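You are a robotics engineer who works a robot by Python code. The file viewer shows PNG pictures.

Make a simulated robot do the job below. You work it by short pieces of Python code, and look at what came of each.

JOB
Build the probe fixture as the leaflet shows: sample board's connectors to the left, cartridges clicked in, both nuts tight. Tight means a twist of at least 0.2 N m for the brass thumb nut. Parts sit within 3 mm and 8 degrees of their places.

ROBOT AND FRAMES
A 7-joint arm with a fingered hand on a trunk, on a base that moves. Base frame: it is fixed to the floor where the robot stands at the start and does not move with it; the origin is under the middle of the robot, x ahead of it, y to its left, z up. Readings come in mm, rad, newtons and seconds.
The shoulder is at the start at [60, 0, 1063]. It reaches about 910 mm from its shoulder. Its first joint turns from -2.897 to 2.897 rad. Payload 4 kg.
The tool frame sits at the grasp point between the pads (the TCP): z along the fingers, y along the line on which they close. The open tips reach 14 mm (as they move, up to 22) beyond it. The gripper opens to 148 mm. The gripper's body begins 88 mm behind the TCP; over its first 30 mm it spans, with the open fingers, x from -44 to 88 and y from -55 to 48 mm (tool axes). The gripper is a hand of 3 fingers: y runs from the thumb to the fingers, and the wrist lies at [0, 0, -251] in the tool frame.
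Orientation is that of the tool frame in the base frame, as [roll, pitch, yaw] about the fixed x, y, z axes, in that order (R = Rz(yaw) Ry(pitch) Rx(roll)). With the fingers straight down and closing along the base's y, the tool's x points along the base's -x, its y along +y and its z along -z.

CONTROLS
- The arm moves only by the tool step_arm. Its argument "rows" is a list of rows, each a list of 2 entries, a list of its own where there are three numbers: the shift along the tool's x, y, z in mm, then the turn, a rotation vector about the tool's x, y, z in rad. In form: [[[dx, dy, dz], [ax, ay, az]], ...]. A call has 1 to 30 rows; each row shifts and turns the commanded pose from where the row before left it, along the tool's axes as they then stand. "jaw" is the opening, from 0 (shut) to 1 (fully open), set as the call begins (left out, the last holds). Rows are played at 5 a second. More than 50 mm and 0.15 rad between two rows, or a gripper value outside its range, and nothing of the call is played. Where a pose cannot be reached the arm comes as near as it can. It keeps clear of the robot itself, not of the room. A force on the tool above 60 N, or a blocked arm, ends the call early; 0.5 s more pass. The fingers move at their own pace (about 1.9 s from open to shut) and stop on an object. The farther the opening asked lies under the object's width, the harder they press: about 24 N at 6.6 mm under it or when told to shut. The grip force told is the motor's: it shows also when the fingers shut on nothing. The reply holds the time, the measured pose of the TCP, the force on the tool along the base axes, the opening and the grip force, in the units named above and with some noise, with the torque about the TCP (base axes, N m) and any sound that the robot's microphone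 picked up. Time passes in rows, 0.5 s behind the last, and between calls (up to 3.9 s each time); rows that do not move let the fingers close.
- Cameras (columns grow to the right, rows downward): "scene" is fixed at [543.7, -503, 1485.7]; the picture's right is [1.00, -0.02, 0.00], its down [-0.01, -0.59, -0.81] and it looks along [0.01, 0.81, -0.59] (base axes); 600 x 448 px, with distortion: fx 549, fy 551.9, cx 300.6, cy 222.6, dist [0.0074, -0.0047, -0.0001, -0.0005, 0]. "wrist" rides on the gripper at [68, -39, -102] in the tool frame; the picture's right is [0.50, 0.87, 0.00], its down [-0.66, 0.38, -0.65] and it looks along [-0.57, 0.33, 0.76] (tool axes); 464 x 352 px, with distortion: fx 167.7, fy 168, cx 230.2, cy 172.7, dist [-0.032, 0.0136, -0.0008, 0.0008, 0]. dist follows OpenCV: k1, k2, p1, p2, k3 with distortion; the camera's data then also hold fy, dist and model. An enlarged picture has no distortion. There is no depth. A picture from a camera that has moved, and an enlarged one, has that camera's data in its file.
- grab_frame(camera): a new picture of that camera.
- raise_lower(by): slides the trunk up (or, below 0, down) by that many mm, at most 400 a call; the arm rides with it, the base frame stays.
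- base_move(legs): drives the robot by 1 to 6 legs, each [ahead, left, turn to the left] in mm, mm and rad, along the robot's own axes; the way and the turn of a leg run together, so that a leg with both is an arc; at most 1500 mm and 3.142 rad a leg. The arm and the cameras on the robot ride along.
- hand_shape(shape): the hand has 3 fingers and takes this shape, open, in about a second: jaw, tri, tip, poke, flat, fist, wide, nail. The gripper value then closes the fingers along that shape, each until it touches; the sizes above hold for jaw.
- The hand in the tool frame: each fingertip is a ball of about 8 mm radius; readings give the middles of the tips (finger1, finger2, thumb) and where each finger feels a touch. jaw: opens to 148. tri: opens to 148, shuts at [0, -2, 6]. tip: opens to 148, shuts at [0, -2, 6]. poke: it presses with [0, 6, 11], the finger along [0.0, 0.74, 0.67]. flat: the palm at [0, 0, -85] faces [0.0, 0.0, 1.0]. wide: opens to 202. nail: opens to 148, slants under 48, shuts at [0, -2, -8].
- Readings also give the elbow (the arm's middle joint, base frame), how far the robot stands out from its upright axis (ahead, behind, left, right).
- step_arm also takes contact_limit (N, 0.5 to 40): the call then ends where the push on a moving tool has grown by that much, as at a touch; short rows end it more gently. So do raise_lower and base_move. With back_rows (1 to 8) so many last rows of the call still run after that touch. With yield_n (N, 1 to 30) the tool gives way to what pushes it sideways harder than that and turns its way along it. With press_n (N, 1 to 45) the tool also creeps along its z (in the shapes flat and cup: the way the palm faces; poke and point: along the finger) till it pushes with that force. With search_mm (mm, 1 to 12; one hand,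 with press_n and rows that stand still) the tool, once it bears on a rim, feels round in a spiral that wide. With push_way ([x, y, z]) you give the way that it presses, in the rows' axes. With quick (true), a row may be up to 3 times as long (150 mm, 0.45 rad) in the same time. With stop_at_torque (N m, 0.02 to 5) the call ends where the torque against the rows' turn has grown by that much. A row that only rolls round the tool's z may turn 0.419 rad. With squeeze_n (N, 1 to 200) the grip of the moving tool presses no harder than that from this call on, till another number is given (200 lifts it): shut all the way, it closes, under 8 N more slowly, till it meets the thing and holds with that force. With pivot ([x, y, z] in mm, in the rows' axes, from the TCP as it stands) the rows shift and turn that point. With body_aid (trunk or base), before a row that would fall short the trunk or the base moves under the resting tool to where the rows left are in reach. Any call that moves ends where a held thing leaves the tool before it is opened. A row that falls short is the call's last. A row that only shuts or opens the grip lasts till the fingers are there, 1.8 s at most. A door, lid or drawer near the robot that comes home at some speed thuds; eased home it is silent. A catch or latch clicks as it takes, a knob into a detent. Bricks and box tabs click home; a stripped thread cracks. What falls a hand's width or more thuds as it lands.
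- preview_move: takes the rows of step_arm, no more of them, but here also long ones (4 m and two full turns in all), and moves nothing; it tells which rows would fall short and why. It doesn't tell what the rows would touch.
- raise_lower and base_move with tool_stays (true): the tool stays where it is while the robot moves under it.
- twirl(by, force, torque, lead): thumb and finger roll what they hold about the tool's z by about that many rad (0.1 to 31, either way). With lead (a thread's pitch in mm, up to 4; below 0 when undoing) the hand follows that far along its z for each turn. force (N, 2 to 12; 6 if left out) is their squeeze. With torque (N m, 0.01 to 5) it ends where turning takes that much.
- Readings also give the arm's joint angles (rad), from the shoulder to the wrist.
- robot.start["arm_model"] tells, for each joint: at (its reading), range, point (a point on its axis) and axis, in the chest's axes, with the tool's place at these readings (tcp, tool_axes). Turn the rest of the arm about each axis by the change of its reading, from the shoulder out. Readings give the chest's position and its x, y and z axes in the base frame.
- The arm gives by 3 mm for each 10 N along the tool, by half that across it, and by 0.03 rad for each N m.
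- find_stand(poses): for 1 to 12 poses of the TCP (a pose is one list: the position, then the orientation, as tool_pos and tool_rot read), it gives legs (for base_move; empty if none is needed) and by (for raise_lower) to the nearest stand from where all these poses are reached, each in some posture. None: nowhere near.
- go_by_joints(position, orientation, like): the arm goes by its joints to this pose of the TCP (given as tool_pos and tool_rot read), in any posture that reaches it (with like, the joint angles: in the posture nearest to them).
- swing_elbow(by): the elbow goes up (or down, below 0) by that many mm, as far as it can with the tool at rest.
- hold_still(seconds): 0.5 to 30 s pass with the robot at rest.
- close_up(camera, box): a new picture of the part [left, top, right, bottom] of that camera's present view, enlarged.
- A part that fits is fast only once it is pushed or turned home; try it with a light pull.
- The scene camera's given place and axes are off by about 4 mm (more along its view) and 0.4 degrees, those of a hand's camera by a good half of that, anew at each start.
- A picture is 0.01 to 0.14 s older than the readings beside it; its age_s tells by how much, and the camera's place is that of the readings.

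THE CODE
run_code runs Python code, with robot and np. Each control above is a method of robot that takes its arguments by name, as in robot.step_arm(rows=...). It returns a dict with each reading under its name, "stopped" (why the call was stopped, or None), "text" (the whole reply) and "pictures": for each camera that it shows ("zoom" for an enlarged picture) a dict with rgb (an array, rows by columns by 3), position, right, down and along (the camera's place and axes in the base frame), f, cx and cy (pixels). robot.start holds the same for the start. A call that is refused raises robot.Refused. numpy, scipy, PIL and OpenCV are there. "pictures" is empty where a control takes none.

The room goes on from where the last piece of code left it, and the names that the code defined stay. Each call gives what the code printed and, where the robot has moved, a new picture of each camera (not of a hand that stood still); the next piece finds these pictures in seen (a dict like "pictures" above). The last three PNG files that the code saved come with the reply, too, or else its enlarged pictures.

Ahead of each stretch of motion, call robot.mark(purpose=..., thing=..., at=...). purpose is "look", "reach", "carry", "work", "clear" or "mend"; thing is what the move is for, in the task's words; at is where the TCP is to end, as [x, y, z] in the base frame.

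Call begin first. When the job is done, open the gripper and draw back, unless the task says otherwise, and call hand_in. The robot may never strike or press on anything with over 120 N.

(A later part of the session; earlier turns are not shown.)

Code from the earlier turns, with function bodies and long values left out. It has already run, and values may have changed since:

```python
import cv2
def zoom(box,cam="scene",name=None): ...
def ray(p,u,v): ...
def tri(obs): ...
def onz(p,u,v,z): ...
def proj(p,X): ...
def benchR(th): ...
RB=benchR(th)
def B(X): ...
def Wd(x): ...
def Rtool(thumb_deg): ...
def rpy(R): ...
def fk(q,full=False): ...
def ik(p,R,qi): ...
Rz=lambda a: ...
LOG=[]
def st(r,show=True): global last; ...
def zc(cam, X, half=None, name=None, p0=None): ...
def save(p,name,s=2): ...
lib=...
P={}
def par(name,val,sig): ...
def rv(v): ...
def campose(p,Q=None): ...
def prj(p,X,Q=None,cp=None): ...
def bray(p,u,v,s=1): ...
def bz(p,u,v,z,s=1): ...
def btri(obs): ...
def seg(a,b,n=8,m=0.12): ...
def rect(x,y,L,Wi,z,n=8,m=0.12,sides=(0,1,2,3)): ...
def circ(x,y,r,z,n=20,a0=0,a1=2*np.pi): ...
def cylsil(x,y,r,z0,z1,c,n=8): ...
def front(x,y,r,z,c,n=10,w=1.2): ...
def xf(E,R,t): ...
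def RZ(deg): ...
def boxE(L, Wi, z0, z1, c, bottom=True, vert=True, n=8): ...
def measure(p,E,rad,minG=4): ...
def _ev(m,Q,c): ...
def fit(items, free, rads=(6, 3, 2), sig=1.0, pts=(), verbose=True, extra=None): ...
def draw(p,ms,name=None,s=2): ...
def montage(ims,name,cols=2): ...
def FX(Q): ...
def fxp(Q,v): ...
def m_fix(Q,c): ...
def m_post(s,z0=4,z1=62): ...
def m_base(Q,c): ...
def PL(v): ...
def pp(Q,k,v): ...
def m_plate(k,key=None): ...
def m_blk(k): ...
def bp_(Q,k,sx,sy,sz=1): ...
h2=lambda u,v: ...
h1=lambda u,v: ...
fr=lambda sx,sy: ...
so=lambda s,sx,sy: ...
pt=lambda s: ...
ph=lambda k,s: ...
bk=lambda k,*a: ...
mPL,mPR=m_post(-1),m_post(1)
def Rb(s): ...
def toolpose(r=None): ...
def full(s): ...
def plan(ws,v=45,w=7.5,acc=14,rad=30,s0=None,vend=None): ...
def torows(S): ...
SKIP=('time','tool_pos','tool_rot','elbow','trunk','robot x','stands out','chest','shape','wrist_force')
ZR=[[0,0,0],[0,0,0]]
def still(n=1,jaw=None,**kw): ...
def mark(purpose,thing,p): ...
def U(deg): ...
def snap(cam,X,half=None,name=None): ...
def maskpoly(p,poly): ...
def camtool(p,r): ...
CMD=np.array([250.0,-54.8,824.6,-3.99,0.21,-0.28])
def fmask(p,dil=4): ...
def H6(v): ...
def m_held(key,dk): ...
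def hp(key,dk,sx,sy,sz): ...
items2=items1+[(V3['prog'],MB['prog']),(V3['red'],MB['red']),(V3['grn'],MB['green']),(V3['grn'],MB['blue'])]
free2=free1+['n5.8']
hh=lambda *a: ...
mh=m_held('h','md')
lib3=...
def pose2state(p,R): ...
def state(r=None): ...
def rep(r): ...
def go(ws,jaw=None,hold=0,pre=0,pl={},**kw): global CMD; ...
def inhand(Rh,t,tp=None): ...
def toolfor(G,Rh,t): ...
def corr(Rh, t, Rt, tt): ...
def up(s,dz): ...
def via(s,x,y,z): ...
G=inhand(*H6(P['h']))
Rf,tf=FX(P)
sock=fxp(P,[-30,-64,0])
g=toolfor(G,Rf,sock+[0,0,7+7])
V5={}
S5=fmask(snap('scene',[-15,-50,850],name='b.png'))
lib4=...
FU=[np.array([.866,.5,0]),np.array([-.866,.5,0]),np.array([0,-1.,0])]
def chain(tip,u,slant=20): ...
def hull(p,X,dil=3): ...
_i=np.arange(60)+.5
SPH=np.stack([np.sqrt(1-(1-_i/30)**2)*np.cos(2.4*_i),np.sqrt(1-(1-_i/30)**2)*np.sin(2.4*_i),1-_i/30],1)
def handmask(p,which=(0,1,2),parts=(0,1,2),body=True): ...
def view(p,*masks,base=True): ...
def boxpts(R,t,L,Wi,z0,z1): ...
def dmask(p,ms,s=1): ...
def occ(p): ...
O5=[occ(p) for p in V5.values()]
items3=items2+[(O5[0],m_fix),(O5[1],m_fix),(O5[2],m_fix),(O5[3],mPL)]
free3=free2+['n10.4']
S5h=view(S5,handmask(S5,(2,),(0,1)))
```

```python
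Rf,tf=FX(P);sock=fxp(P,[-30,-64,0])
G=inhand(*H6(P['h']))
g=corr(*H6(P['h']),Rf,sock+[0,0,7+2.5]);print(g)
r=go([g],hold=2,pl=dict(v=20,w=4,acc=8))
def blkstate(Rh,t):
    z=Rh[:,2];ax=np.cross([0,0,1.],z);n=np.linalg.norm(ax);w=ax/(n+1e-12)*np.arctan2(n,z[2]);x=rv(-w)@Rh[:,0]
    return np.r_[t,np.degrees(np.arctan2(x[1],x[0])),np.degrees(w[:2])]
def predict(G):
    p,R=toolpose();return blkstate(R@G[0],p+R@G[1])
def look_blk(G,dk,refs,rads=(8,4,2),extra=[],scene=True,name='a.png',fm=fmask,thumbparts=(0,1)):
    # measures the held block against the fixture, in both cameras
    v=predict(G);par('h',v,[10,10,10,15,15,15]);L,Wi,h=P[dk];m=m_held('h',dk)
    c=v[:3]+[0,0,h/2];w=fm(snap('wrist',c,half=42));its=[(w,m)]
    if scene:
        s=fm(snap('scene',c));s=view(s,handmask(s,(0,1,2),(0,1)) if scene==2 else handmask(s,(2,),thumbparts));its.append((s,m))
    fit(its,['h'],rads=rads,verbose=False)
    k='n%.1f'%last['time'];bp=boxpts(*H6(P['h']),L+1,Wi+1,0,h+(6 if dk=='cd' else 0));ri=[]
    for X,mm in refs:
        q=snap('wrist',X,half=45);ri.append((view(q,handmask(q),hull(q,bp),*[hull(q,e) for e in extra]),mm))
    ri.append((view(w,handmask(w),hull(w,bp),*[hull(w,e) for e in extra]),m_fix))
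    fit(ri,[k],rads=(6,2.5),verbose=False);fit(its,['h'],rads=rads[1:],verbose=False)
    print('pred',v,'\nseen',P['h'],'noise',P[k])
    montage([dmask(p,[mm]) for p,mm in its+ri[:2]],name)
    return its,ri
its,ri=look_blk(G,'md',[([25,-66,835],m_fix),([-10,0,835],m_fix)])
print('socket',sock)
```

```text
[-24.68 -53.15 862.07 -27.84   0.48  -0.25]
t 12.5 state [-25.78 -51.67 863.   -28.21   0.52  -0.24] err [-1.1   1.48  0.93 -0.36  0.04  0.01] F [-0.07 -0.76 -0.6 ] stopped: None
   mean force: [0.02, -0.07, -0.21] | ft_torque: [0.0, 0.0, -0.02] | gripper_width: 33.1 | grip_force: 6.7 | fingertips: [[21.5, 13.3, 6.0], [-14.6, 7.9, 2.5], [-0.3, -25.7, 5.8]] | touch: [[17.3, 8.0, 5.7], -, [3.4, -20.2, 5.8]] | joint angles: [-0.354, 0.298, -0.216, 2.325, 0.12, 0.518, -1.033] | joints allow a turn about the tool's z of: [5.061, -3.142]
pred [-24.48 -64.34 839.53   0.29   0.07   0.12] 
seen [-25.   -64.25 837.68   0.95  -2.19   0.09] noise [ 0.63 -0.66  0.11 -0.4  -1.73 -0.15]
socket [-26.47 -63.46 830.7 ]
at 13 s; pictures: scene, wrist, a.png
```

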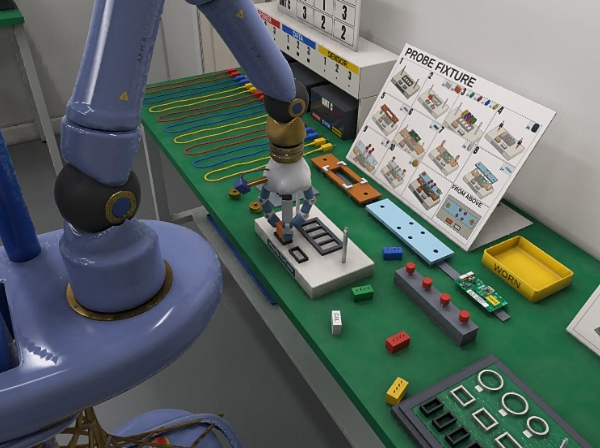

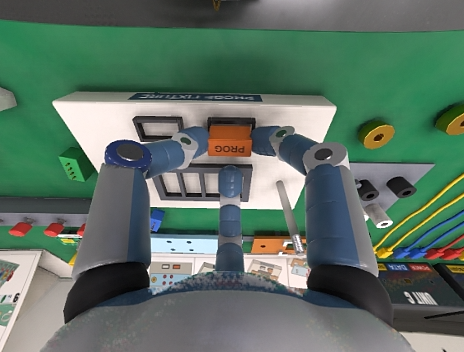

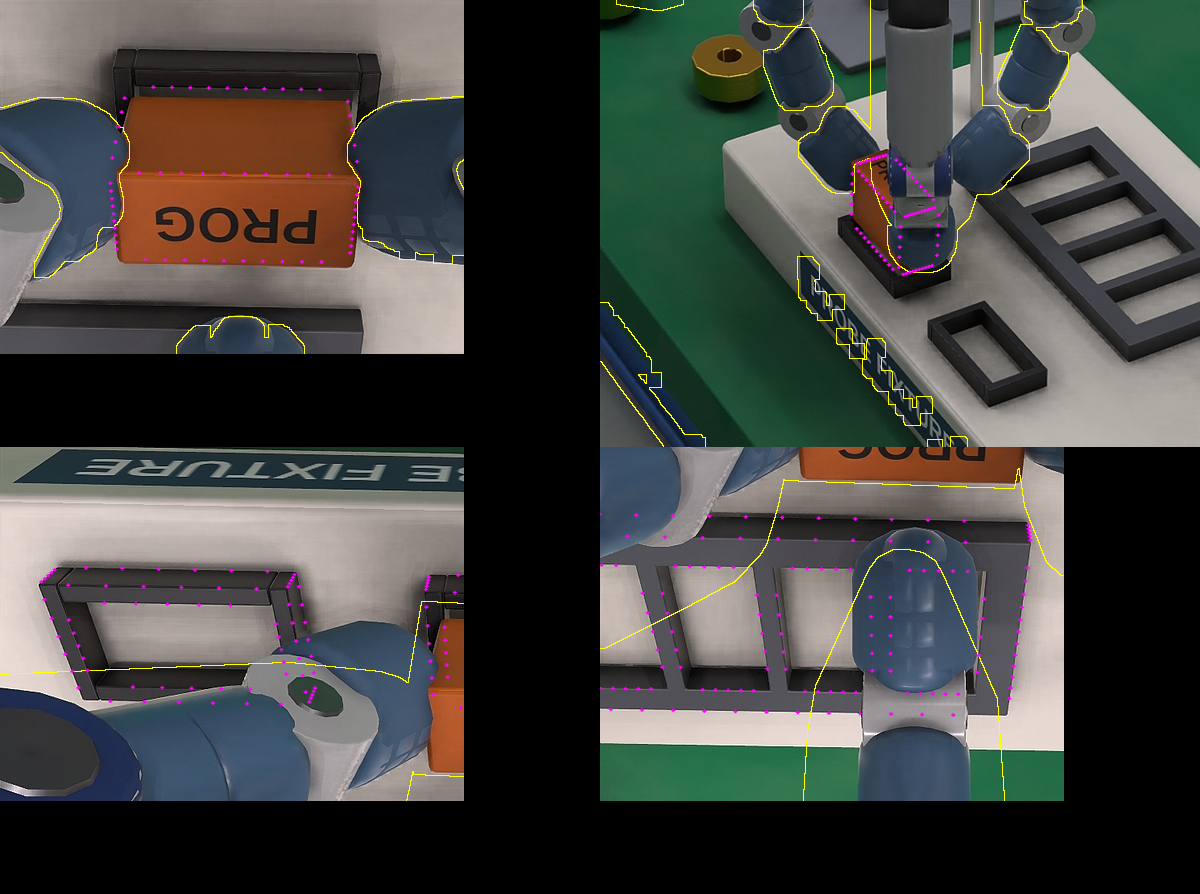

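```python
def colour(p,ref,tol=(8,),smin=120):
    # the picture with everything but one hue painted over
    im=p['rgb'];h=cv2.cvtColor(im,cv2.COLOR_RGB2HSV).astype(float);dh=np.abs((h[...,0]-ref+90)%180-90)
    m=((dh<tol[0])&(h[...,1]>smin)&(h[...,2]>25)).astype(np.uint8);m=cv2.morphologyEx(m,cv2.MORPH_OPEN,np.ones((3,3),np.uint8));m=cv2.morphologyEx(m,cv2.MORPH_CLOSE,np.ones((3,3),np.uint8))
    far=cv2.dilate(m,np.ones((5,5),np.uint8))==0
    q=dict(p);q.pop('_g',None);q['valid']=~far;return q
_measure=measure
src=lib[lib.index('def measure'):lib.index('def _ev')].replace("    G=np.sqrt(G/3);s=s[2:-2]\n","    G=np.sqrt(G/3);s=s[2:-2]\n    if p.get('valid') is not None:\n        q=uv[:,None]+s[None,:,None]*nn[:,None];VV=map_coordinates(p['valid'].astype(float),[q[...,1],q[...,0]],order=0,mode='nearest')>0.5\n    else: VV=np.ones(G.shape,bool)\n").replace("pk=(G[:,1:-1]>=G[:,:-2])","pk=VV[:,1:-1]&(G[:,1:-1]>=G[:,:-2])")
exec(src)
for i in range(2): rep(robot.hold_still(seconds=0.5))
HUE=dict(prog=11,red=178,yel=24,green=68,blue=111)
fmo=lambda p:colour(fmask(p),11)
its,ri=look_blk(G,'md',[([25,-66,835],m_fix),([-10,0,835],m_fix)],rads=(14,6,3,2),fm=fmo)
```

```text
t 13.0 state [-25.78 -51.67 862.9  -28.21   0.52  -0.24] err [-1.1   1.48  0.83 -0.36  0.04  0.01] F [ 0.64 -0.92 -0.3 ] stopped: None
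   mean force: [-0.21, 0.33, 0.11] | ft_torque: [-0.02, 0.03, 0.02] | gripper_width: 33.7 | grip_force: 4.4 | fingertips: [[21.5, 13.3, 6.0], [-14.6, 7.9, 2.5], [0.9, -24.2, 4.3]] | touch: [[17.6, 7.3, 6.5], -, [3.0, -19.7, 5.0]] | joint angles: [-0.354, 0.298, -0.216, 2.325, 0.12, 0.52, -1.033]
t 13.5 state [-25.78 -51.67 863.   -28.21   0.52  -0.24] err [-1.1   1.48  0.93 -0.36  0.04  0.01] F [-0.31  0.06 -0.4 ] stopped: None
   mean force: [-0.01, -0.2, 0.18] | ft_torque: [-0.02, 0.0, 0.01] | gripper_width: 32.0 | grip_force: 3.3 | fingertips: [[21.9, 12.4, 5.6], [-12.7, 7.3, 2.6], [0.1, -24.9, 6.0]] | touch: [[18.2, 7.7, 6.3], -, [2.9, -19.9, 5.5]] | joint angles: [-0.354, 0.298, -0.216, 2.325, 0.12, 0.518, -1.033]
pred [-24.48 -64.34 839.53   0.29   0.07   0.12] 
seen [-25.39 -62.86 838.1    0.71   1.61  -0.1 ] noise [ 0.63 -0.62  0.24 -0.43 -1.6  -0.59]
at 14 s; pictures: scene, wrist, a.png
```

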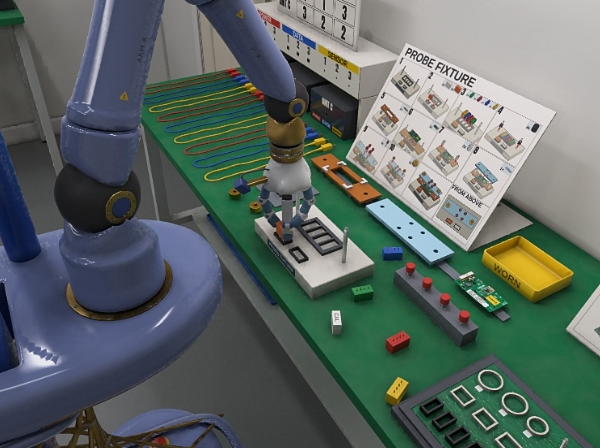

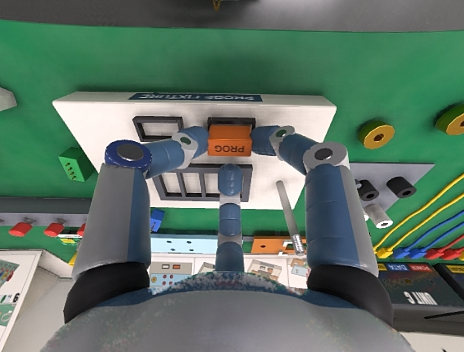

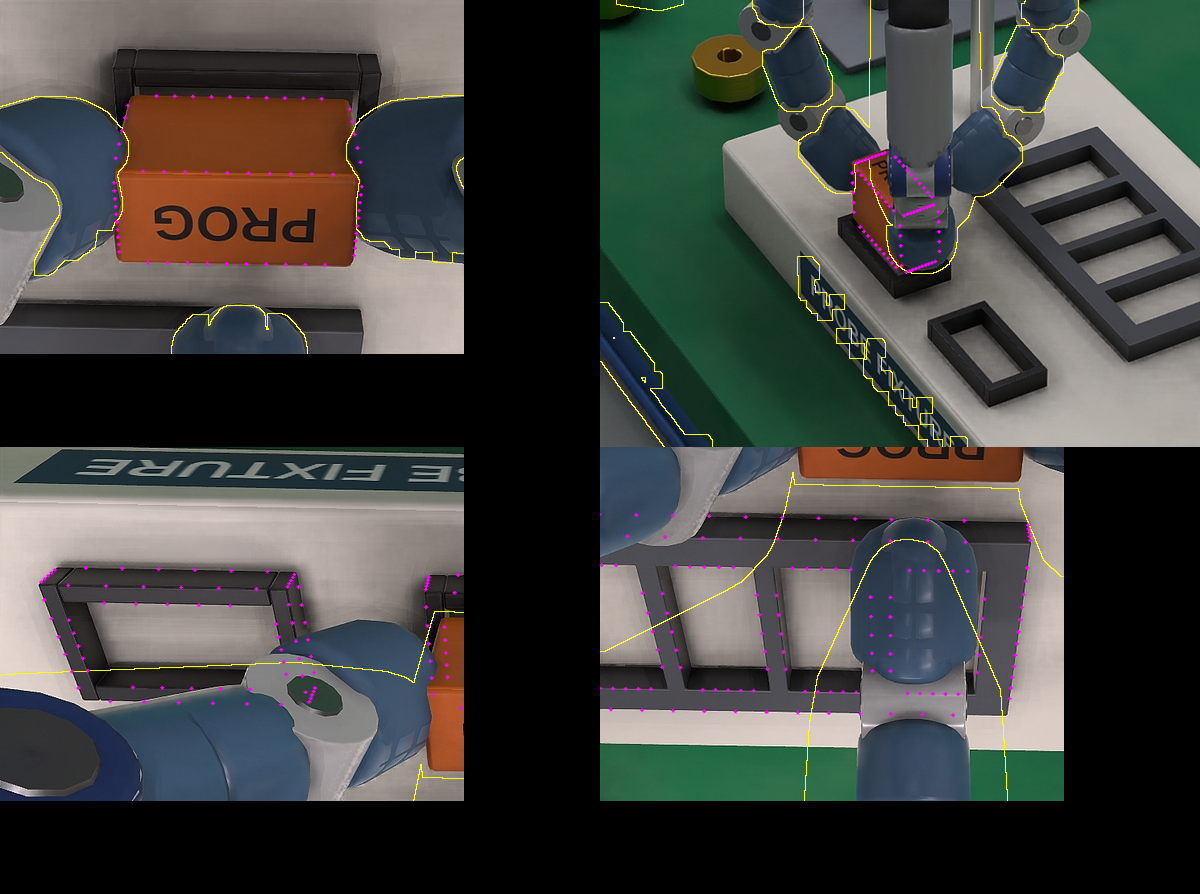

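```python
mark('carry','orange PROG module',CMD[:3]+[-1.1,-.6,-5])
G=inhand(*H6(P['h']))
a=CMD+[-1.1,-0.6,0.3,0,0,0]
r=go([a,up(a,-4.5)],hold=1,pl=dict(v=2,w=1,acc=2,rad=0.3),contact_limit=3)
its,ri=look_blk(G,'md',[([25,-66,835],m_fix),([-10,0,835],m_fix)],rads=(14,6,3,2),fm=fmo)
save(its[0][0],'b.png')
```

```text
CMD reset
t 15.0 state [-26.19 -54.29 859.2  -28.21   0.42  -0.19] err [0. 0. 0. 0. 0. 0.] F [-0.1   0.85  1.7 ] stopped: stopped in row 5: the force on the tool changed by as much as was asked; the commanded pose now lies on the row's line, as far along as the tool got
   ft_torque: [0.0, -0.02, 0.01] | gripper_width: 33.4 | grip_force: 4.9 | fingertips: [[20.0, 13.6, 5.5], [-14.3, 7.2, 3.2], [0.1, -24.9, 6.0]] | touch: [[18.0, 8.1, 6.5], -, [2.5, -20.7, 4.9]] | joint angles: [-0.353, 0.305, -0.213, 2.328, 0.122, 0.51, -1.035] | joints allow a turn about the tool's z of: [5.061, -3.142] | stopped in row 5: the force on the tool changed by as much as was asked; the commanded pose now lies on the row's line, as far along as the tool got
pred [-25.83 -65.53 834.32   0.71   1.51  -0.04] 
seen [-26.41 -62.04 834.66   0.46  14.97   0.66] noise [-0.2   0.15 -0.71  0.1   0.89  0.6 ]
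at 15 s; pictures: scene, wrist, a.png, b.png
```

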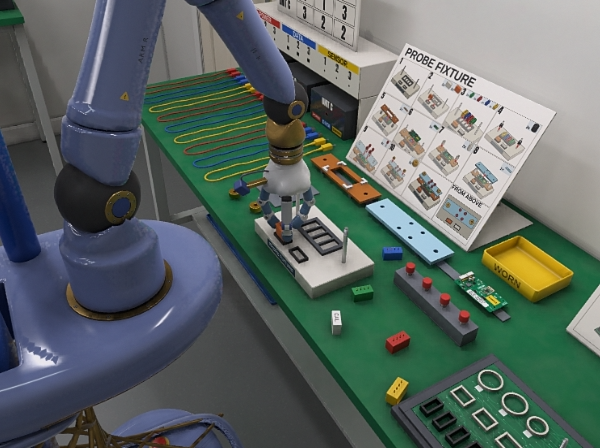

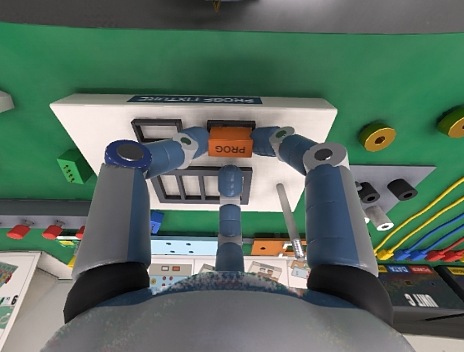

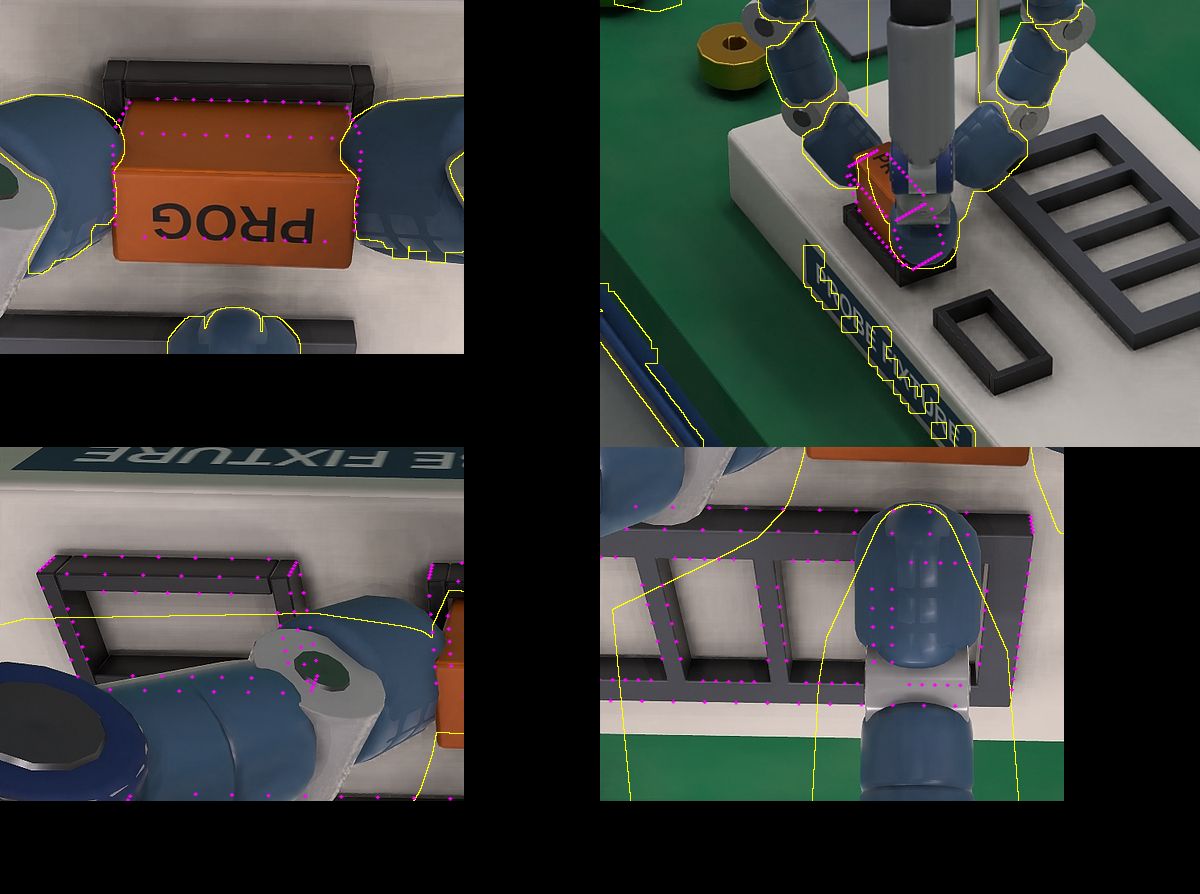

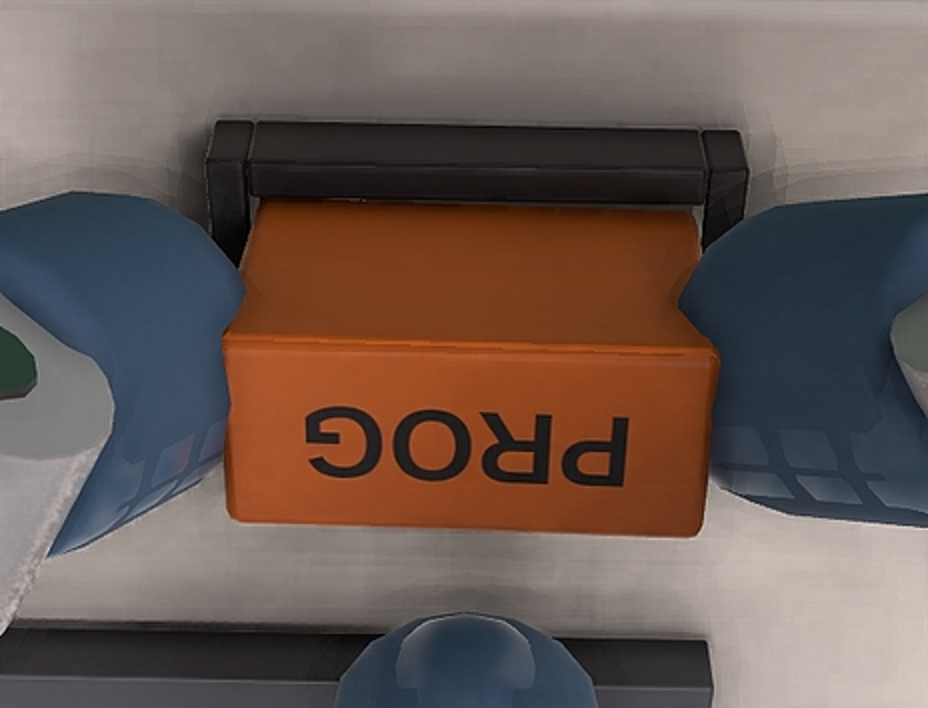

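```python
w=its[0][0];s=its[1][0]
par('h',[-26.4,-63.5,834.5,0.6,1,0],[3,3,3,5,5,5])
fit([],['h'],pts=[(w,hh(1,-1,0),h2(262,199)),(w,hh(-1,-1,0),h2(693,208)),(w,hh(1,1,1),h2(227,520)),(w,hh(-1,1,1),h2(703,538)),(w,hh(1,-1,1),h2(222,338)),(w,hh(-1,-1,1),h2(720,352))],rads=(4,))
fit(its,['h'],rads=(3,2))
montage([dmask(p,[mm]) for p,mm in its],'a.png');save(s,'b.png')
```

```text
n 12 median px 0.53
  h [-26.52 -62.68 835.53   0.61   3.61   1.07] +- [0.11 0.24 0.42 0.31 0.4  0.35]
n 59 median px 0.41
  h [-26.46 -62.88 835.44   0.35   2.9    0.6 ] +- [0.13 0.12 0.22 0.37 0.19 0.44]
at 15 s; pictures: a.png, b.png
```

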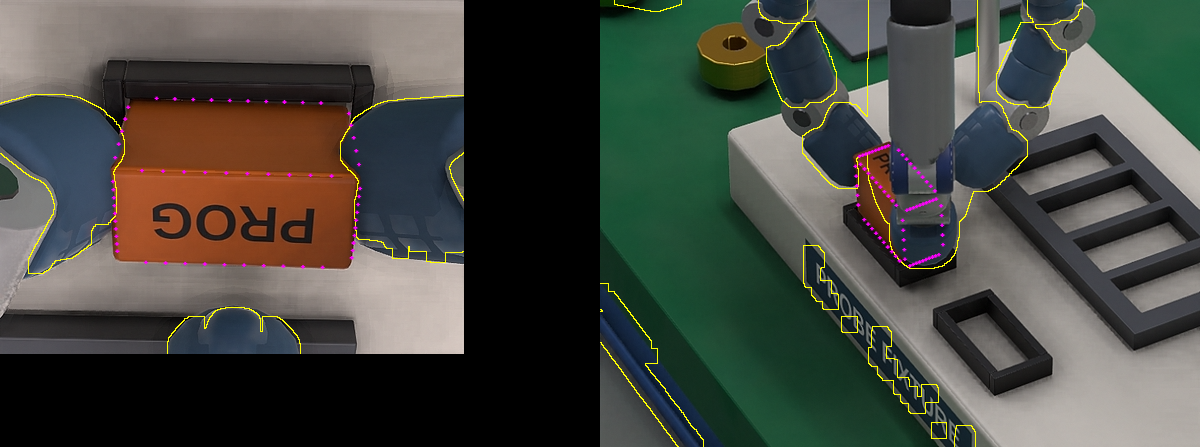

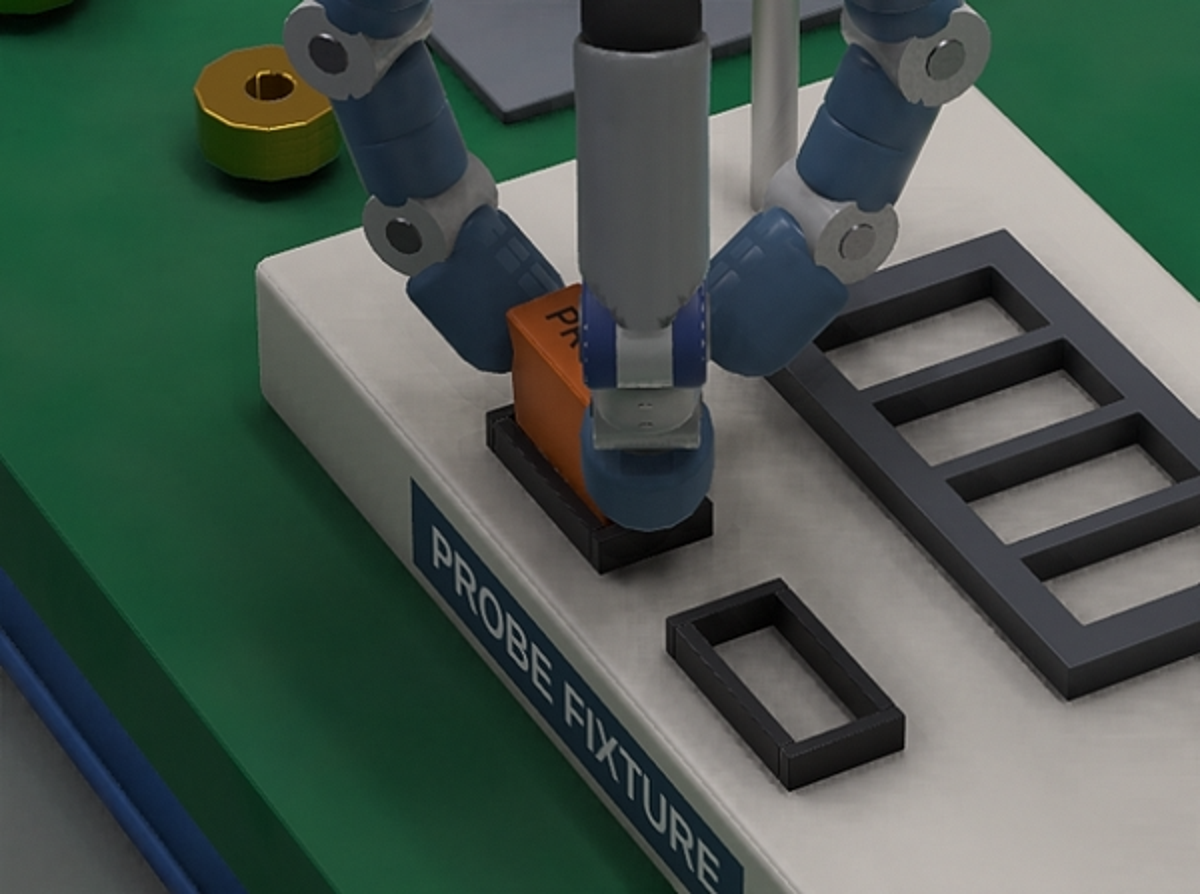

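```python
mark('work','orange PROG module',CMD[:3]+[0,1,-6])
r=go([CMD+[0,1.0,-6.5,0,0,0]],jaw=25,pre=2,hold=2,pl=dict(v=1.5,w=1,acc=2),contact_limit=16)
save(snap('wrist',[-26,-64,845],half=45),'a.png');save(snap('scene',[-26,-64,845]),'b.png')
```

```text
t 17.4 state [-26.89 -52.66 855.6  -28.26   0.32  -0.13] err [-0.7   0.64  2.9  -0.06 -0.1   0.05] F [ 1.79 -3.6   9.8 ] stopped: None
   mean force: [-2.35, -2.85, 9.88] | ft_torque: [-0.11, 0.1, -0.03] | gripper_width: 30.0 | grip_force: 18.4 | fingertips: [[18.9, 13.2, 5.7], [-3.0, 2.3, -2.3], [-0.1, -23.1, 4.5]] | touch: [[18.1, 9.1, 6.7], [2.5, -0.3, -2.2], [2.1, -19.3, 4.8]] | joint angles: [-0.347, 0.319, -0.208, 2.323, 0.127, 0.504, -1.04] | joints allow a turn about the tool's z of: [5.061, -3.142]
at 17 s; pictures: scene, wrist, a.png, b.png
```

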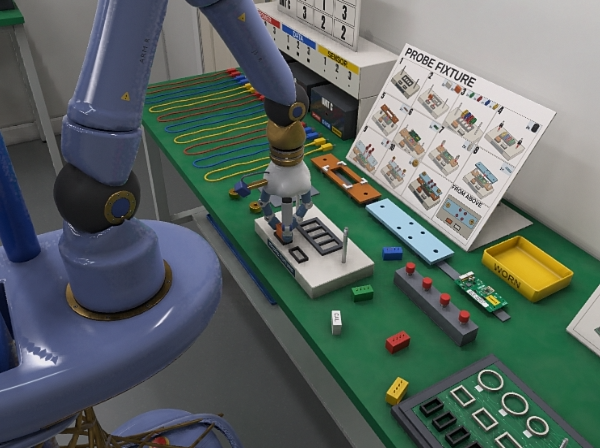

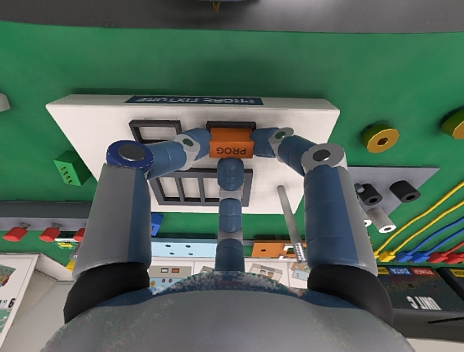

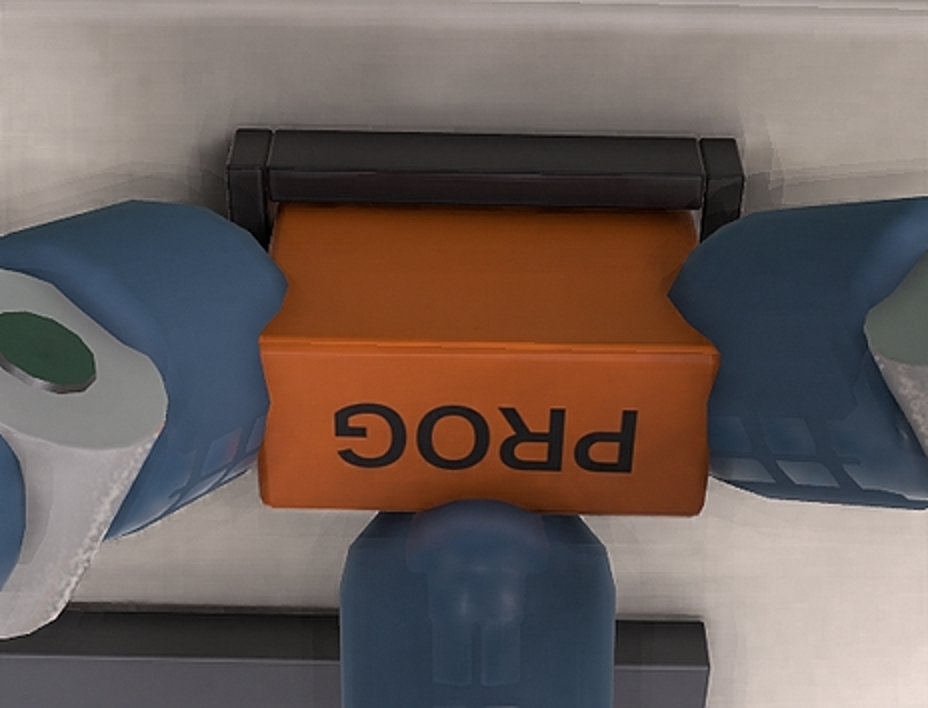

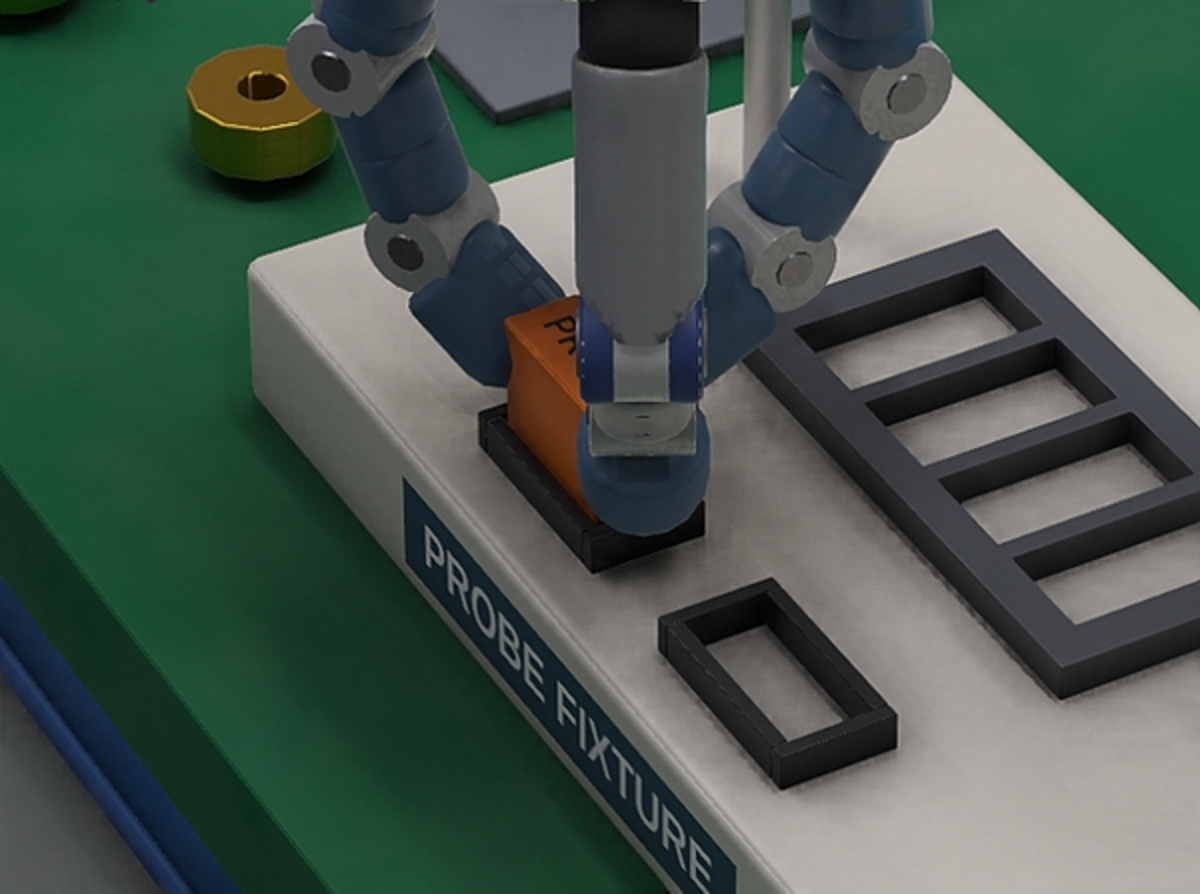

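```python
def m_top(key,dk):
    def m(Q,c):
        L,Wi,h=Q[dk];R,t=H6(Q[key]);E,M=boxE(L,Wi,8,h,R.T@(c-t),n=10,bottom=False);return xf(E,R,t),M
    return m
w=fmo(snap('wrist',[-26,-64,845],half=45));s=fmo(snap('scene',[-26,-64,845]));s=view(s,handmask(s,(2,),(0,1)))
q=snap('wrist',[25,-66,835],half=45);q2=snap('wrist',[-10,0,835],half=45)
bp=boxpts(*H6([-26.4,-63.5,831,0,0,0]),33,15,0,25)
fit([(view(x,handmask(x),hull(x,bp)),m_fix) for x in (q,q2)],['n17.4'],rads=(6,2.5))
par('h',[-26.4,-63.5,832,0.6,1,0],[1,1,3,3,4,4])
fit([],['h'],pts=[(w,hh(1,1,1),h2(262,507)),(w,hh(-1,1,1),h2(703,517)),(w,hh(1,-1,1),h2(260,340)),(w,hh(-1,-1,1),h2(720,353)),(s,hh(-1,-1,1),h2(505,319))],rads=(4,))
mt=m_top('h','md');fit([(w,mt),(s,mt)],['h'],rads=(3,2))
montage([dmask(w,[mt]),dmask(s,[mt])],'a.png')
```

```text
n 72 median px 0.42
  n17.4 [ 0.48  0.65  0.57  1.25 -1.62  0.7 ] +- [0.13 0.11 0.12 0.7  0.66 0.61]
n 10 median px 0.59
  h [-26.79 -63.54 833.55   0.43  -0.16   0.55] +- [0.37 0.45 0.36 0.67 0.93 1.06]
n 27 median px 0.38
  h [-26.39 -63.95 834.39  -0.39   0.59  -0.68] +- [0.58 0.46 0.39 1.25 0.7  1.85]
at 17 s; pictures: a.png
```

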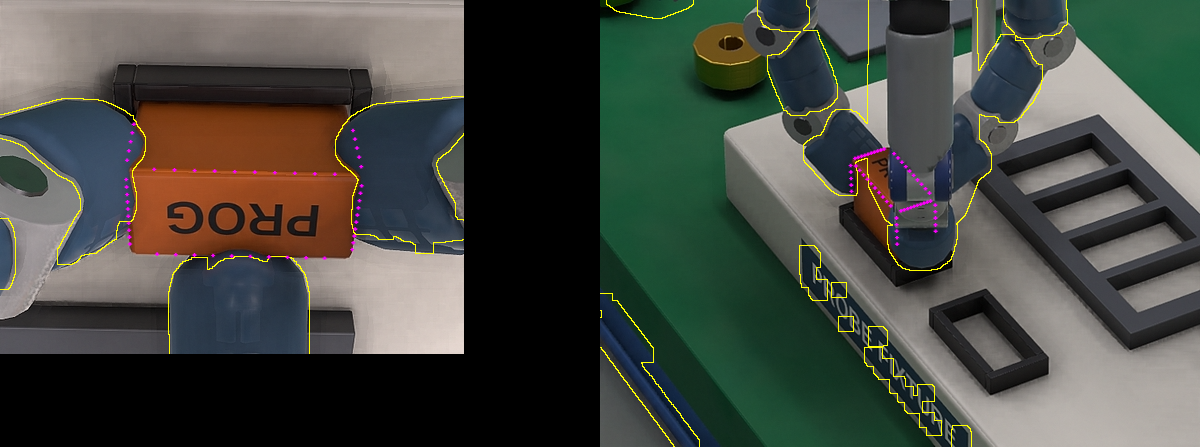

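```python
r=go([CMD+[0.3,-0.3,-6,0,0,0]],hold=2,pl=dict(v=1.5,w=1,acc=2),contact_limit=16)
save(snap('wrist',[-26,-64,845],half=45),'a.png');save(snap('scene',[-26,-64,845]),'b.png')
```

```text
t 19.2 state [-25.8  -53.37 852.1  -27.98   0.37  -0.03] err [ 0.09  0.23  5.4   0.23 -0.05  0.16] F [ 1.8  -2.13 15.4 ] stopped: None
   mean force: [-0.54, -2.26, 16.89] | ft_torque: [-0.12, 0.19, 0.17] | gripper_width: 30.3 | grip_force: 19.8 | fingertips: [[18.5, 13.9, 5.4], [-3.2, 2.1, -3.2], [0.5, -21.8, 4.9]] | touch: [[16.8, 10.9, 7.1], [2.1, 0.5, -3.4], [1.4, -17.8, 5.3]] | joint angles: [-0.339, 0.332, -0.202, 2.327, 0.134, 0.489, -1.051] | joints allow a turn about the tool's z of: [5.061, -3.142] | heard: snap
at 19 s; pictures: scene, wrist, a.png, b.png
```

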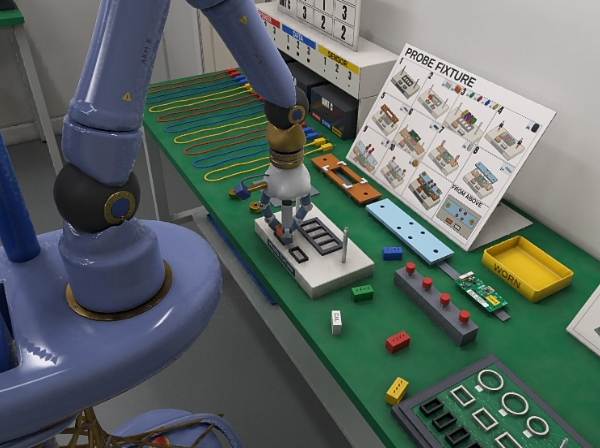

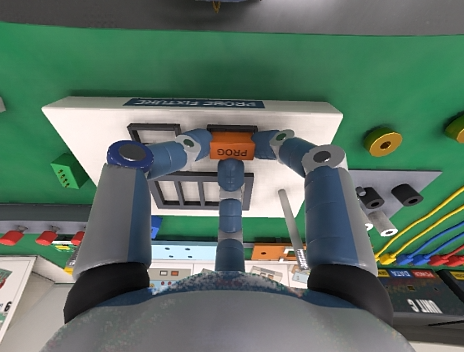

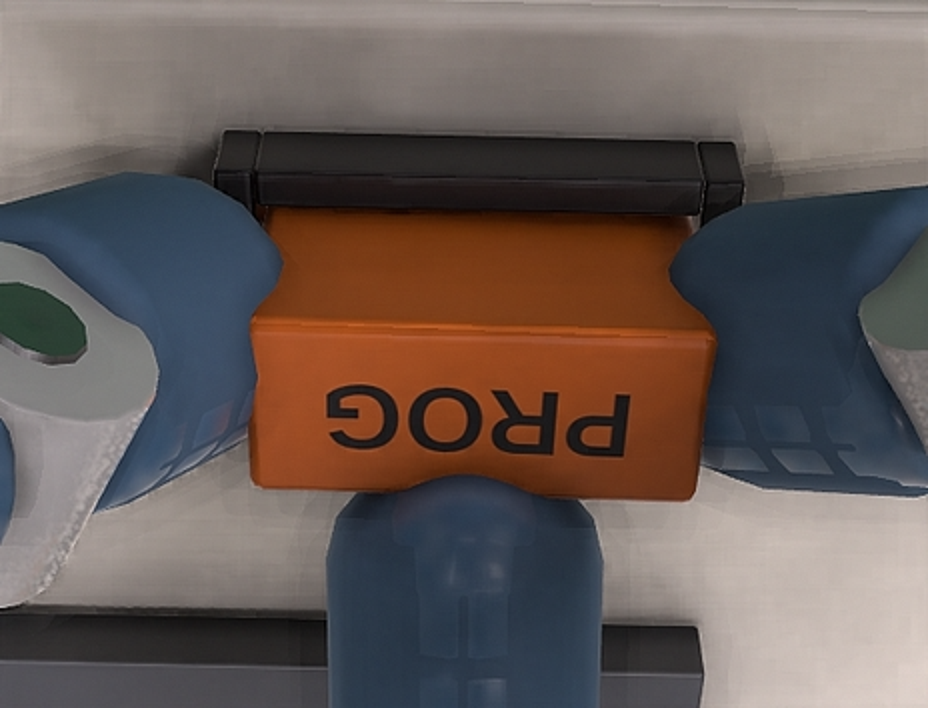

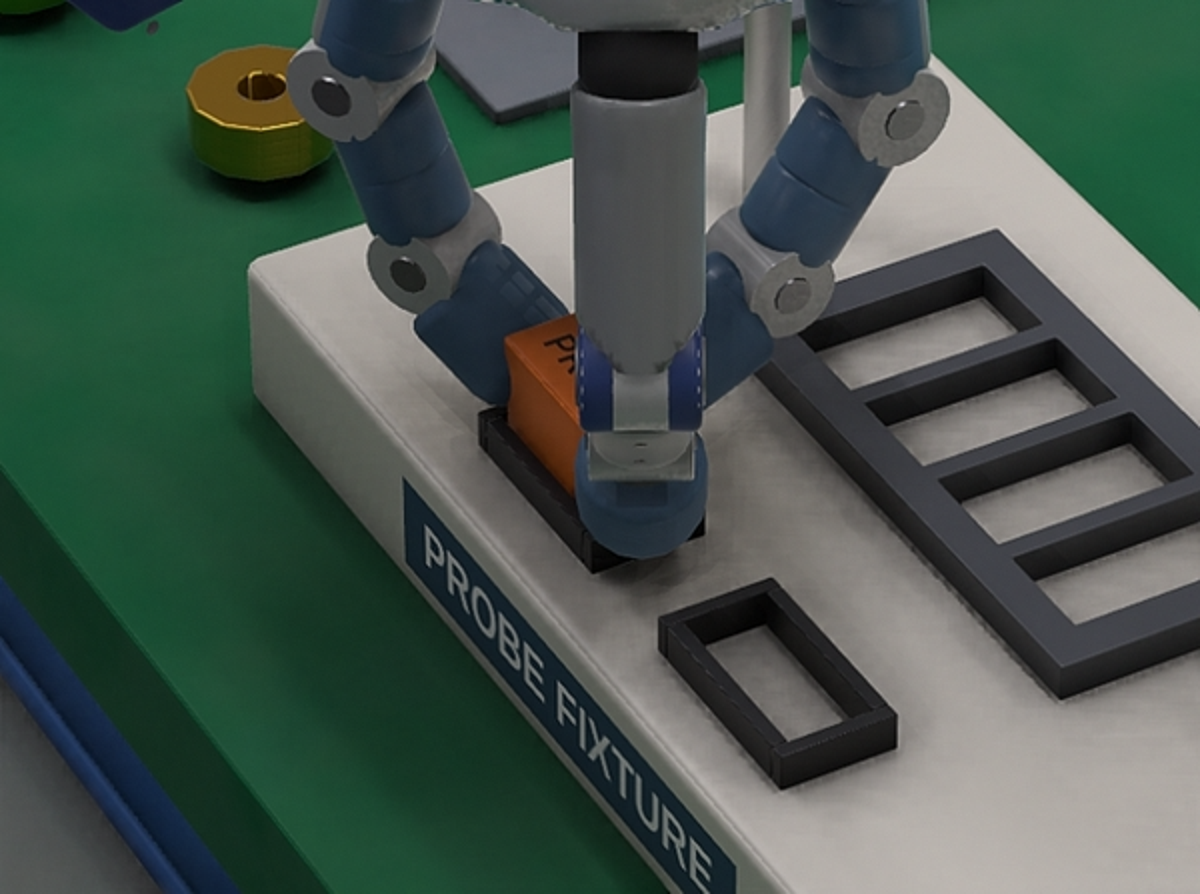

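```python
mark('work','orange PROG module',CMD[:3]+[0,0,7])
r=go([up(CMD,7.0)],hold=2,pl=dict(v=4,w=1,acc=4))
```

```text
t 20.3 state [-25.87 -54.13 852.3  -27.92   0.58  -0.14] err [ 0.02 -0.53 -1.4   0.29  0.16  0.05] F [ 0.18 -1.13 -2.4 ] stopped: None
   mean force: [-0.95, -1.16, -1.69] | ft_torque: [-0.07, 0.04, 0.06] | gripper_width: 29.9 | grip_force: 16.6 | fingertips: [[18.5, 13.9, 5.4], [-2.9, 3.0, -1.8], [0.5, -21.8, 4.9]] | touch: [[15.4, 11.0, 5.3], [2.3, -0.6, -0.7], [1.9, -18.5, 4.8]] | joint angles: [-0.342, 0.323, -0.204, 2.332, 0.129, 0.49, -1.044] | joints allow a turn about the tool's z of: [5.061, -3.142]
at 20 s; pictures: scene, wrist
```

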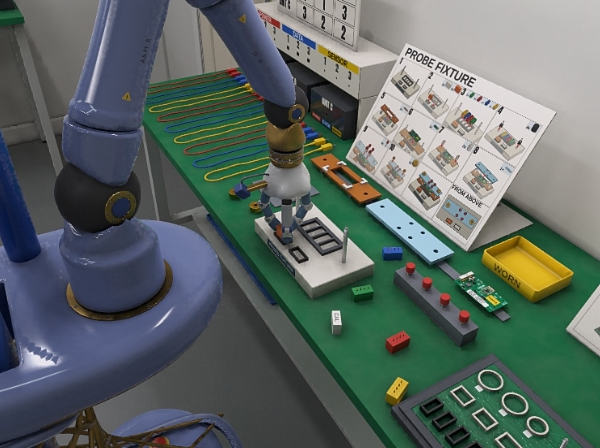

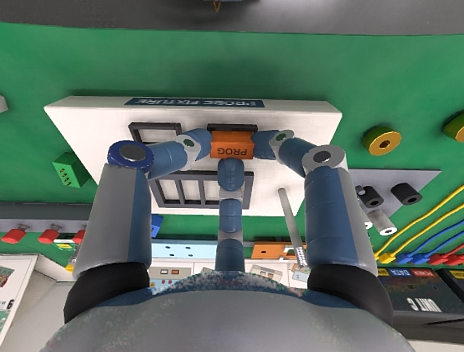

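```python
mark('clear','orange PROG module',CMD[:3]+[0,0,30])
r=still(1,jaw=48)
x,y,a=P['cal'];camaz=a-90
g=full(np.r_[np.array([x,y,0])-13*U(camaz),camaz+60]);g[2]=P['zt'][0]+22.9-5.5+5.7
print(g);mark('reach','white CAL module',g)
r=go([up(CMD,38),via((CMD+g)/2,60,-100,895),via(g,170,-85,885),up(g,35),g],hold=1,jaw=52,pl=dict(v=42,acc=11,rad=35))
w=snap('wrist',[x,y,815],half=50,name='a.png');s=snap('scene',[-10,-40,845],name='b.png')
```

```text
t 21.8 state [-27.15 -53.54 853.2  -28.21   0.52  -0.24] err [-1.26  0.05 -0.5   0.    0.1  -0.05] F [-1.27 -0.44 -0.2 ] stopped: None
   mean force: [-0.2, 0.06, -0.45] | ft_torque: [0.0, -0.03, -0.05] | gripper_width: 47.2 | grip_force: 0.0 | fingertips: [[27.8, 16.0, 6.6], [-25.6, 16.0, 6.4], [-0.3, -32.2, 5.7]] | joint angles: [-0.344, 0.321, -0.206, 2.332, 0.129, 0.489, -1.042] | joints allow a turn about the tool's z of: [5.061, -3.142]
[199.74 -68.58 824.07 -58.3    0.     0.  ]
t 24.6 state [196.97 -65.66 824.6  -58.47   0.21   0.06] err [-2.77  2.92  0.53 -0.17  0.21  0.06] F [-0.4  0.1  0.9] stopped: None
   ft_torque: [0.0, 0.01, -0.02] | gripper_width: 52.2 | grip_force: 0.1 | fingertips: [[29.1, 16.7, 5.9], [-29.7, 16.9, 6.4], [0.5, -33.5, 6.6]] | joint angles: [0.208, 0.475, -0.347, 2.239, 0.353, 0.473, -1.384] | joints allow a turn about the tool's z of: [5.061, -2.967]
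at 25 s; pictures: scene, wrist, a.png, b.png
```

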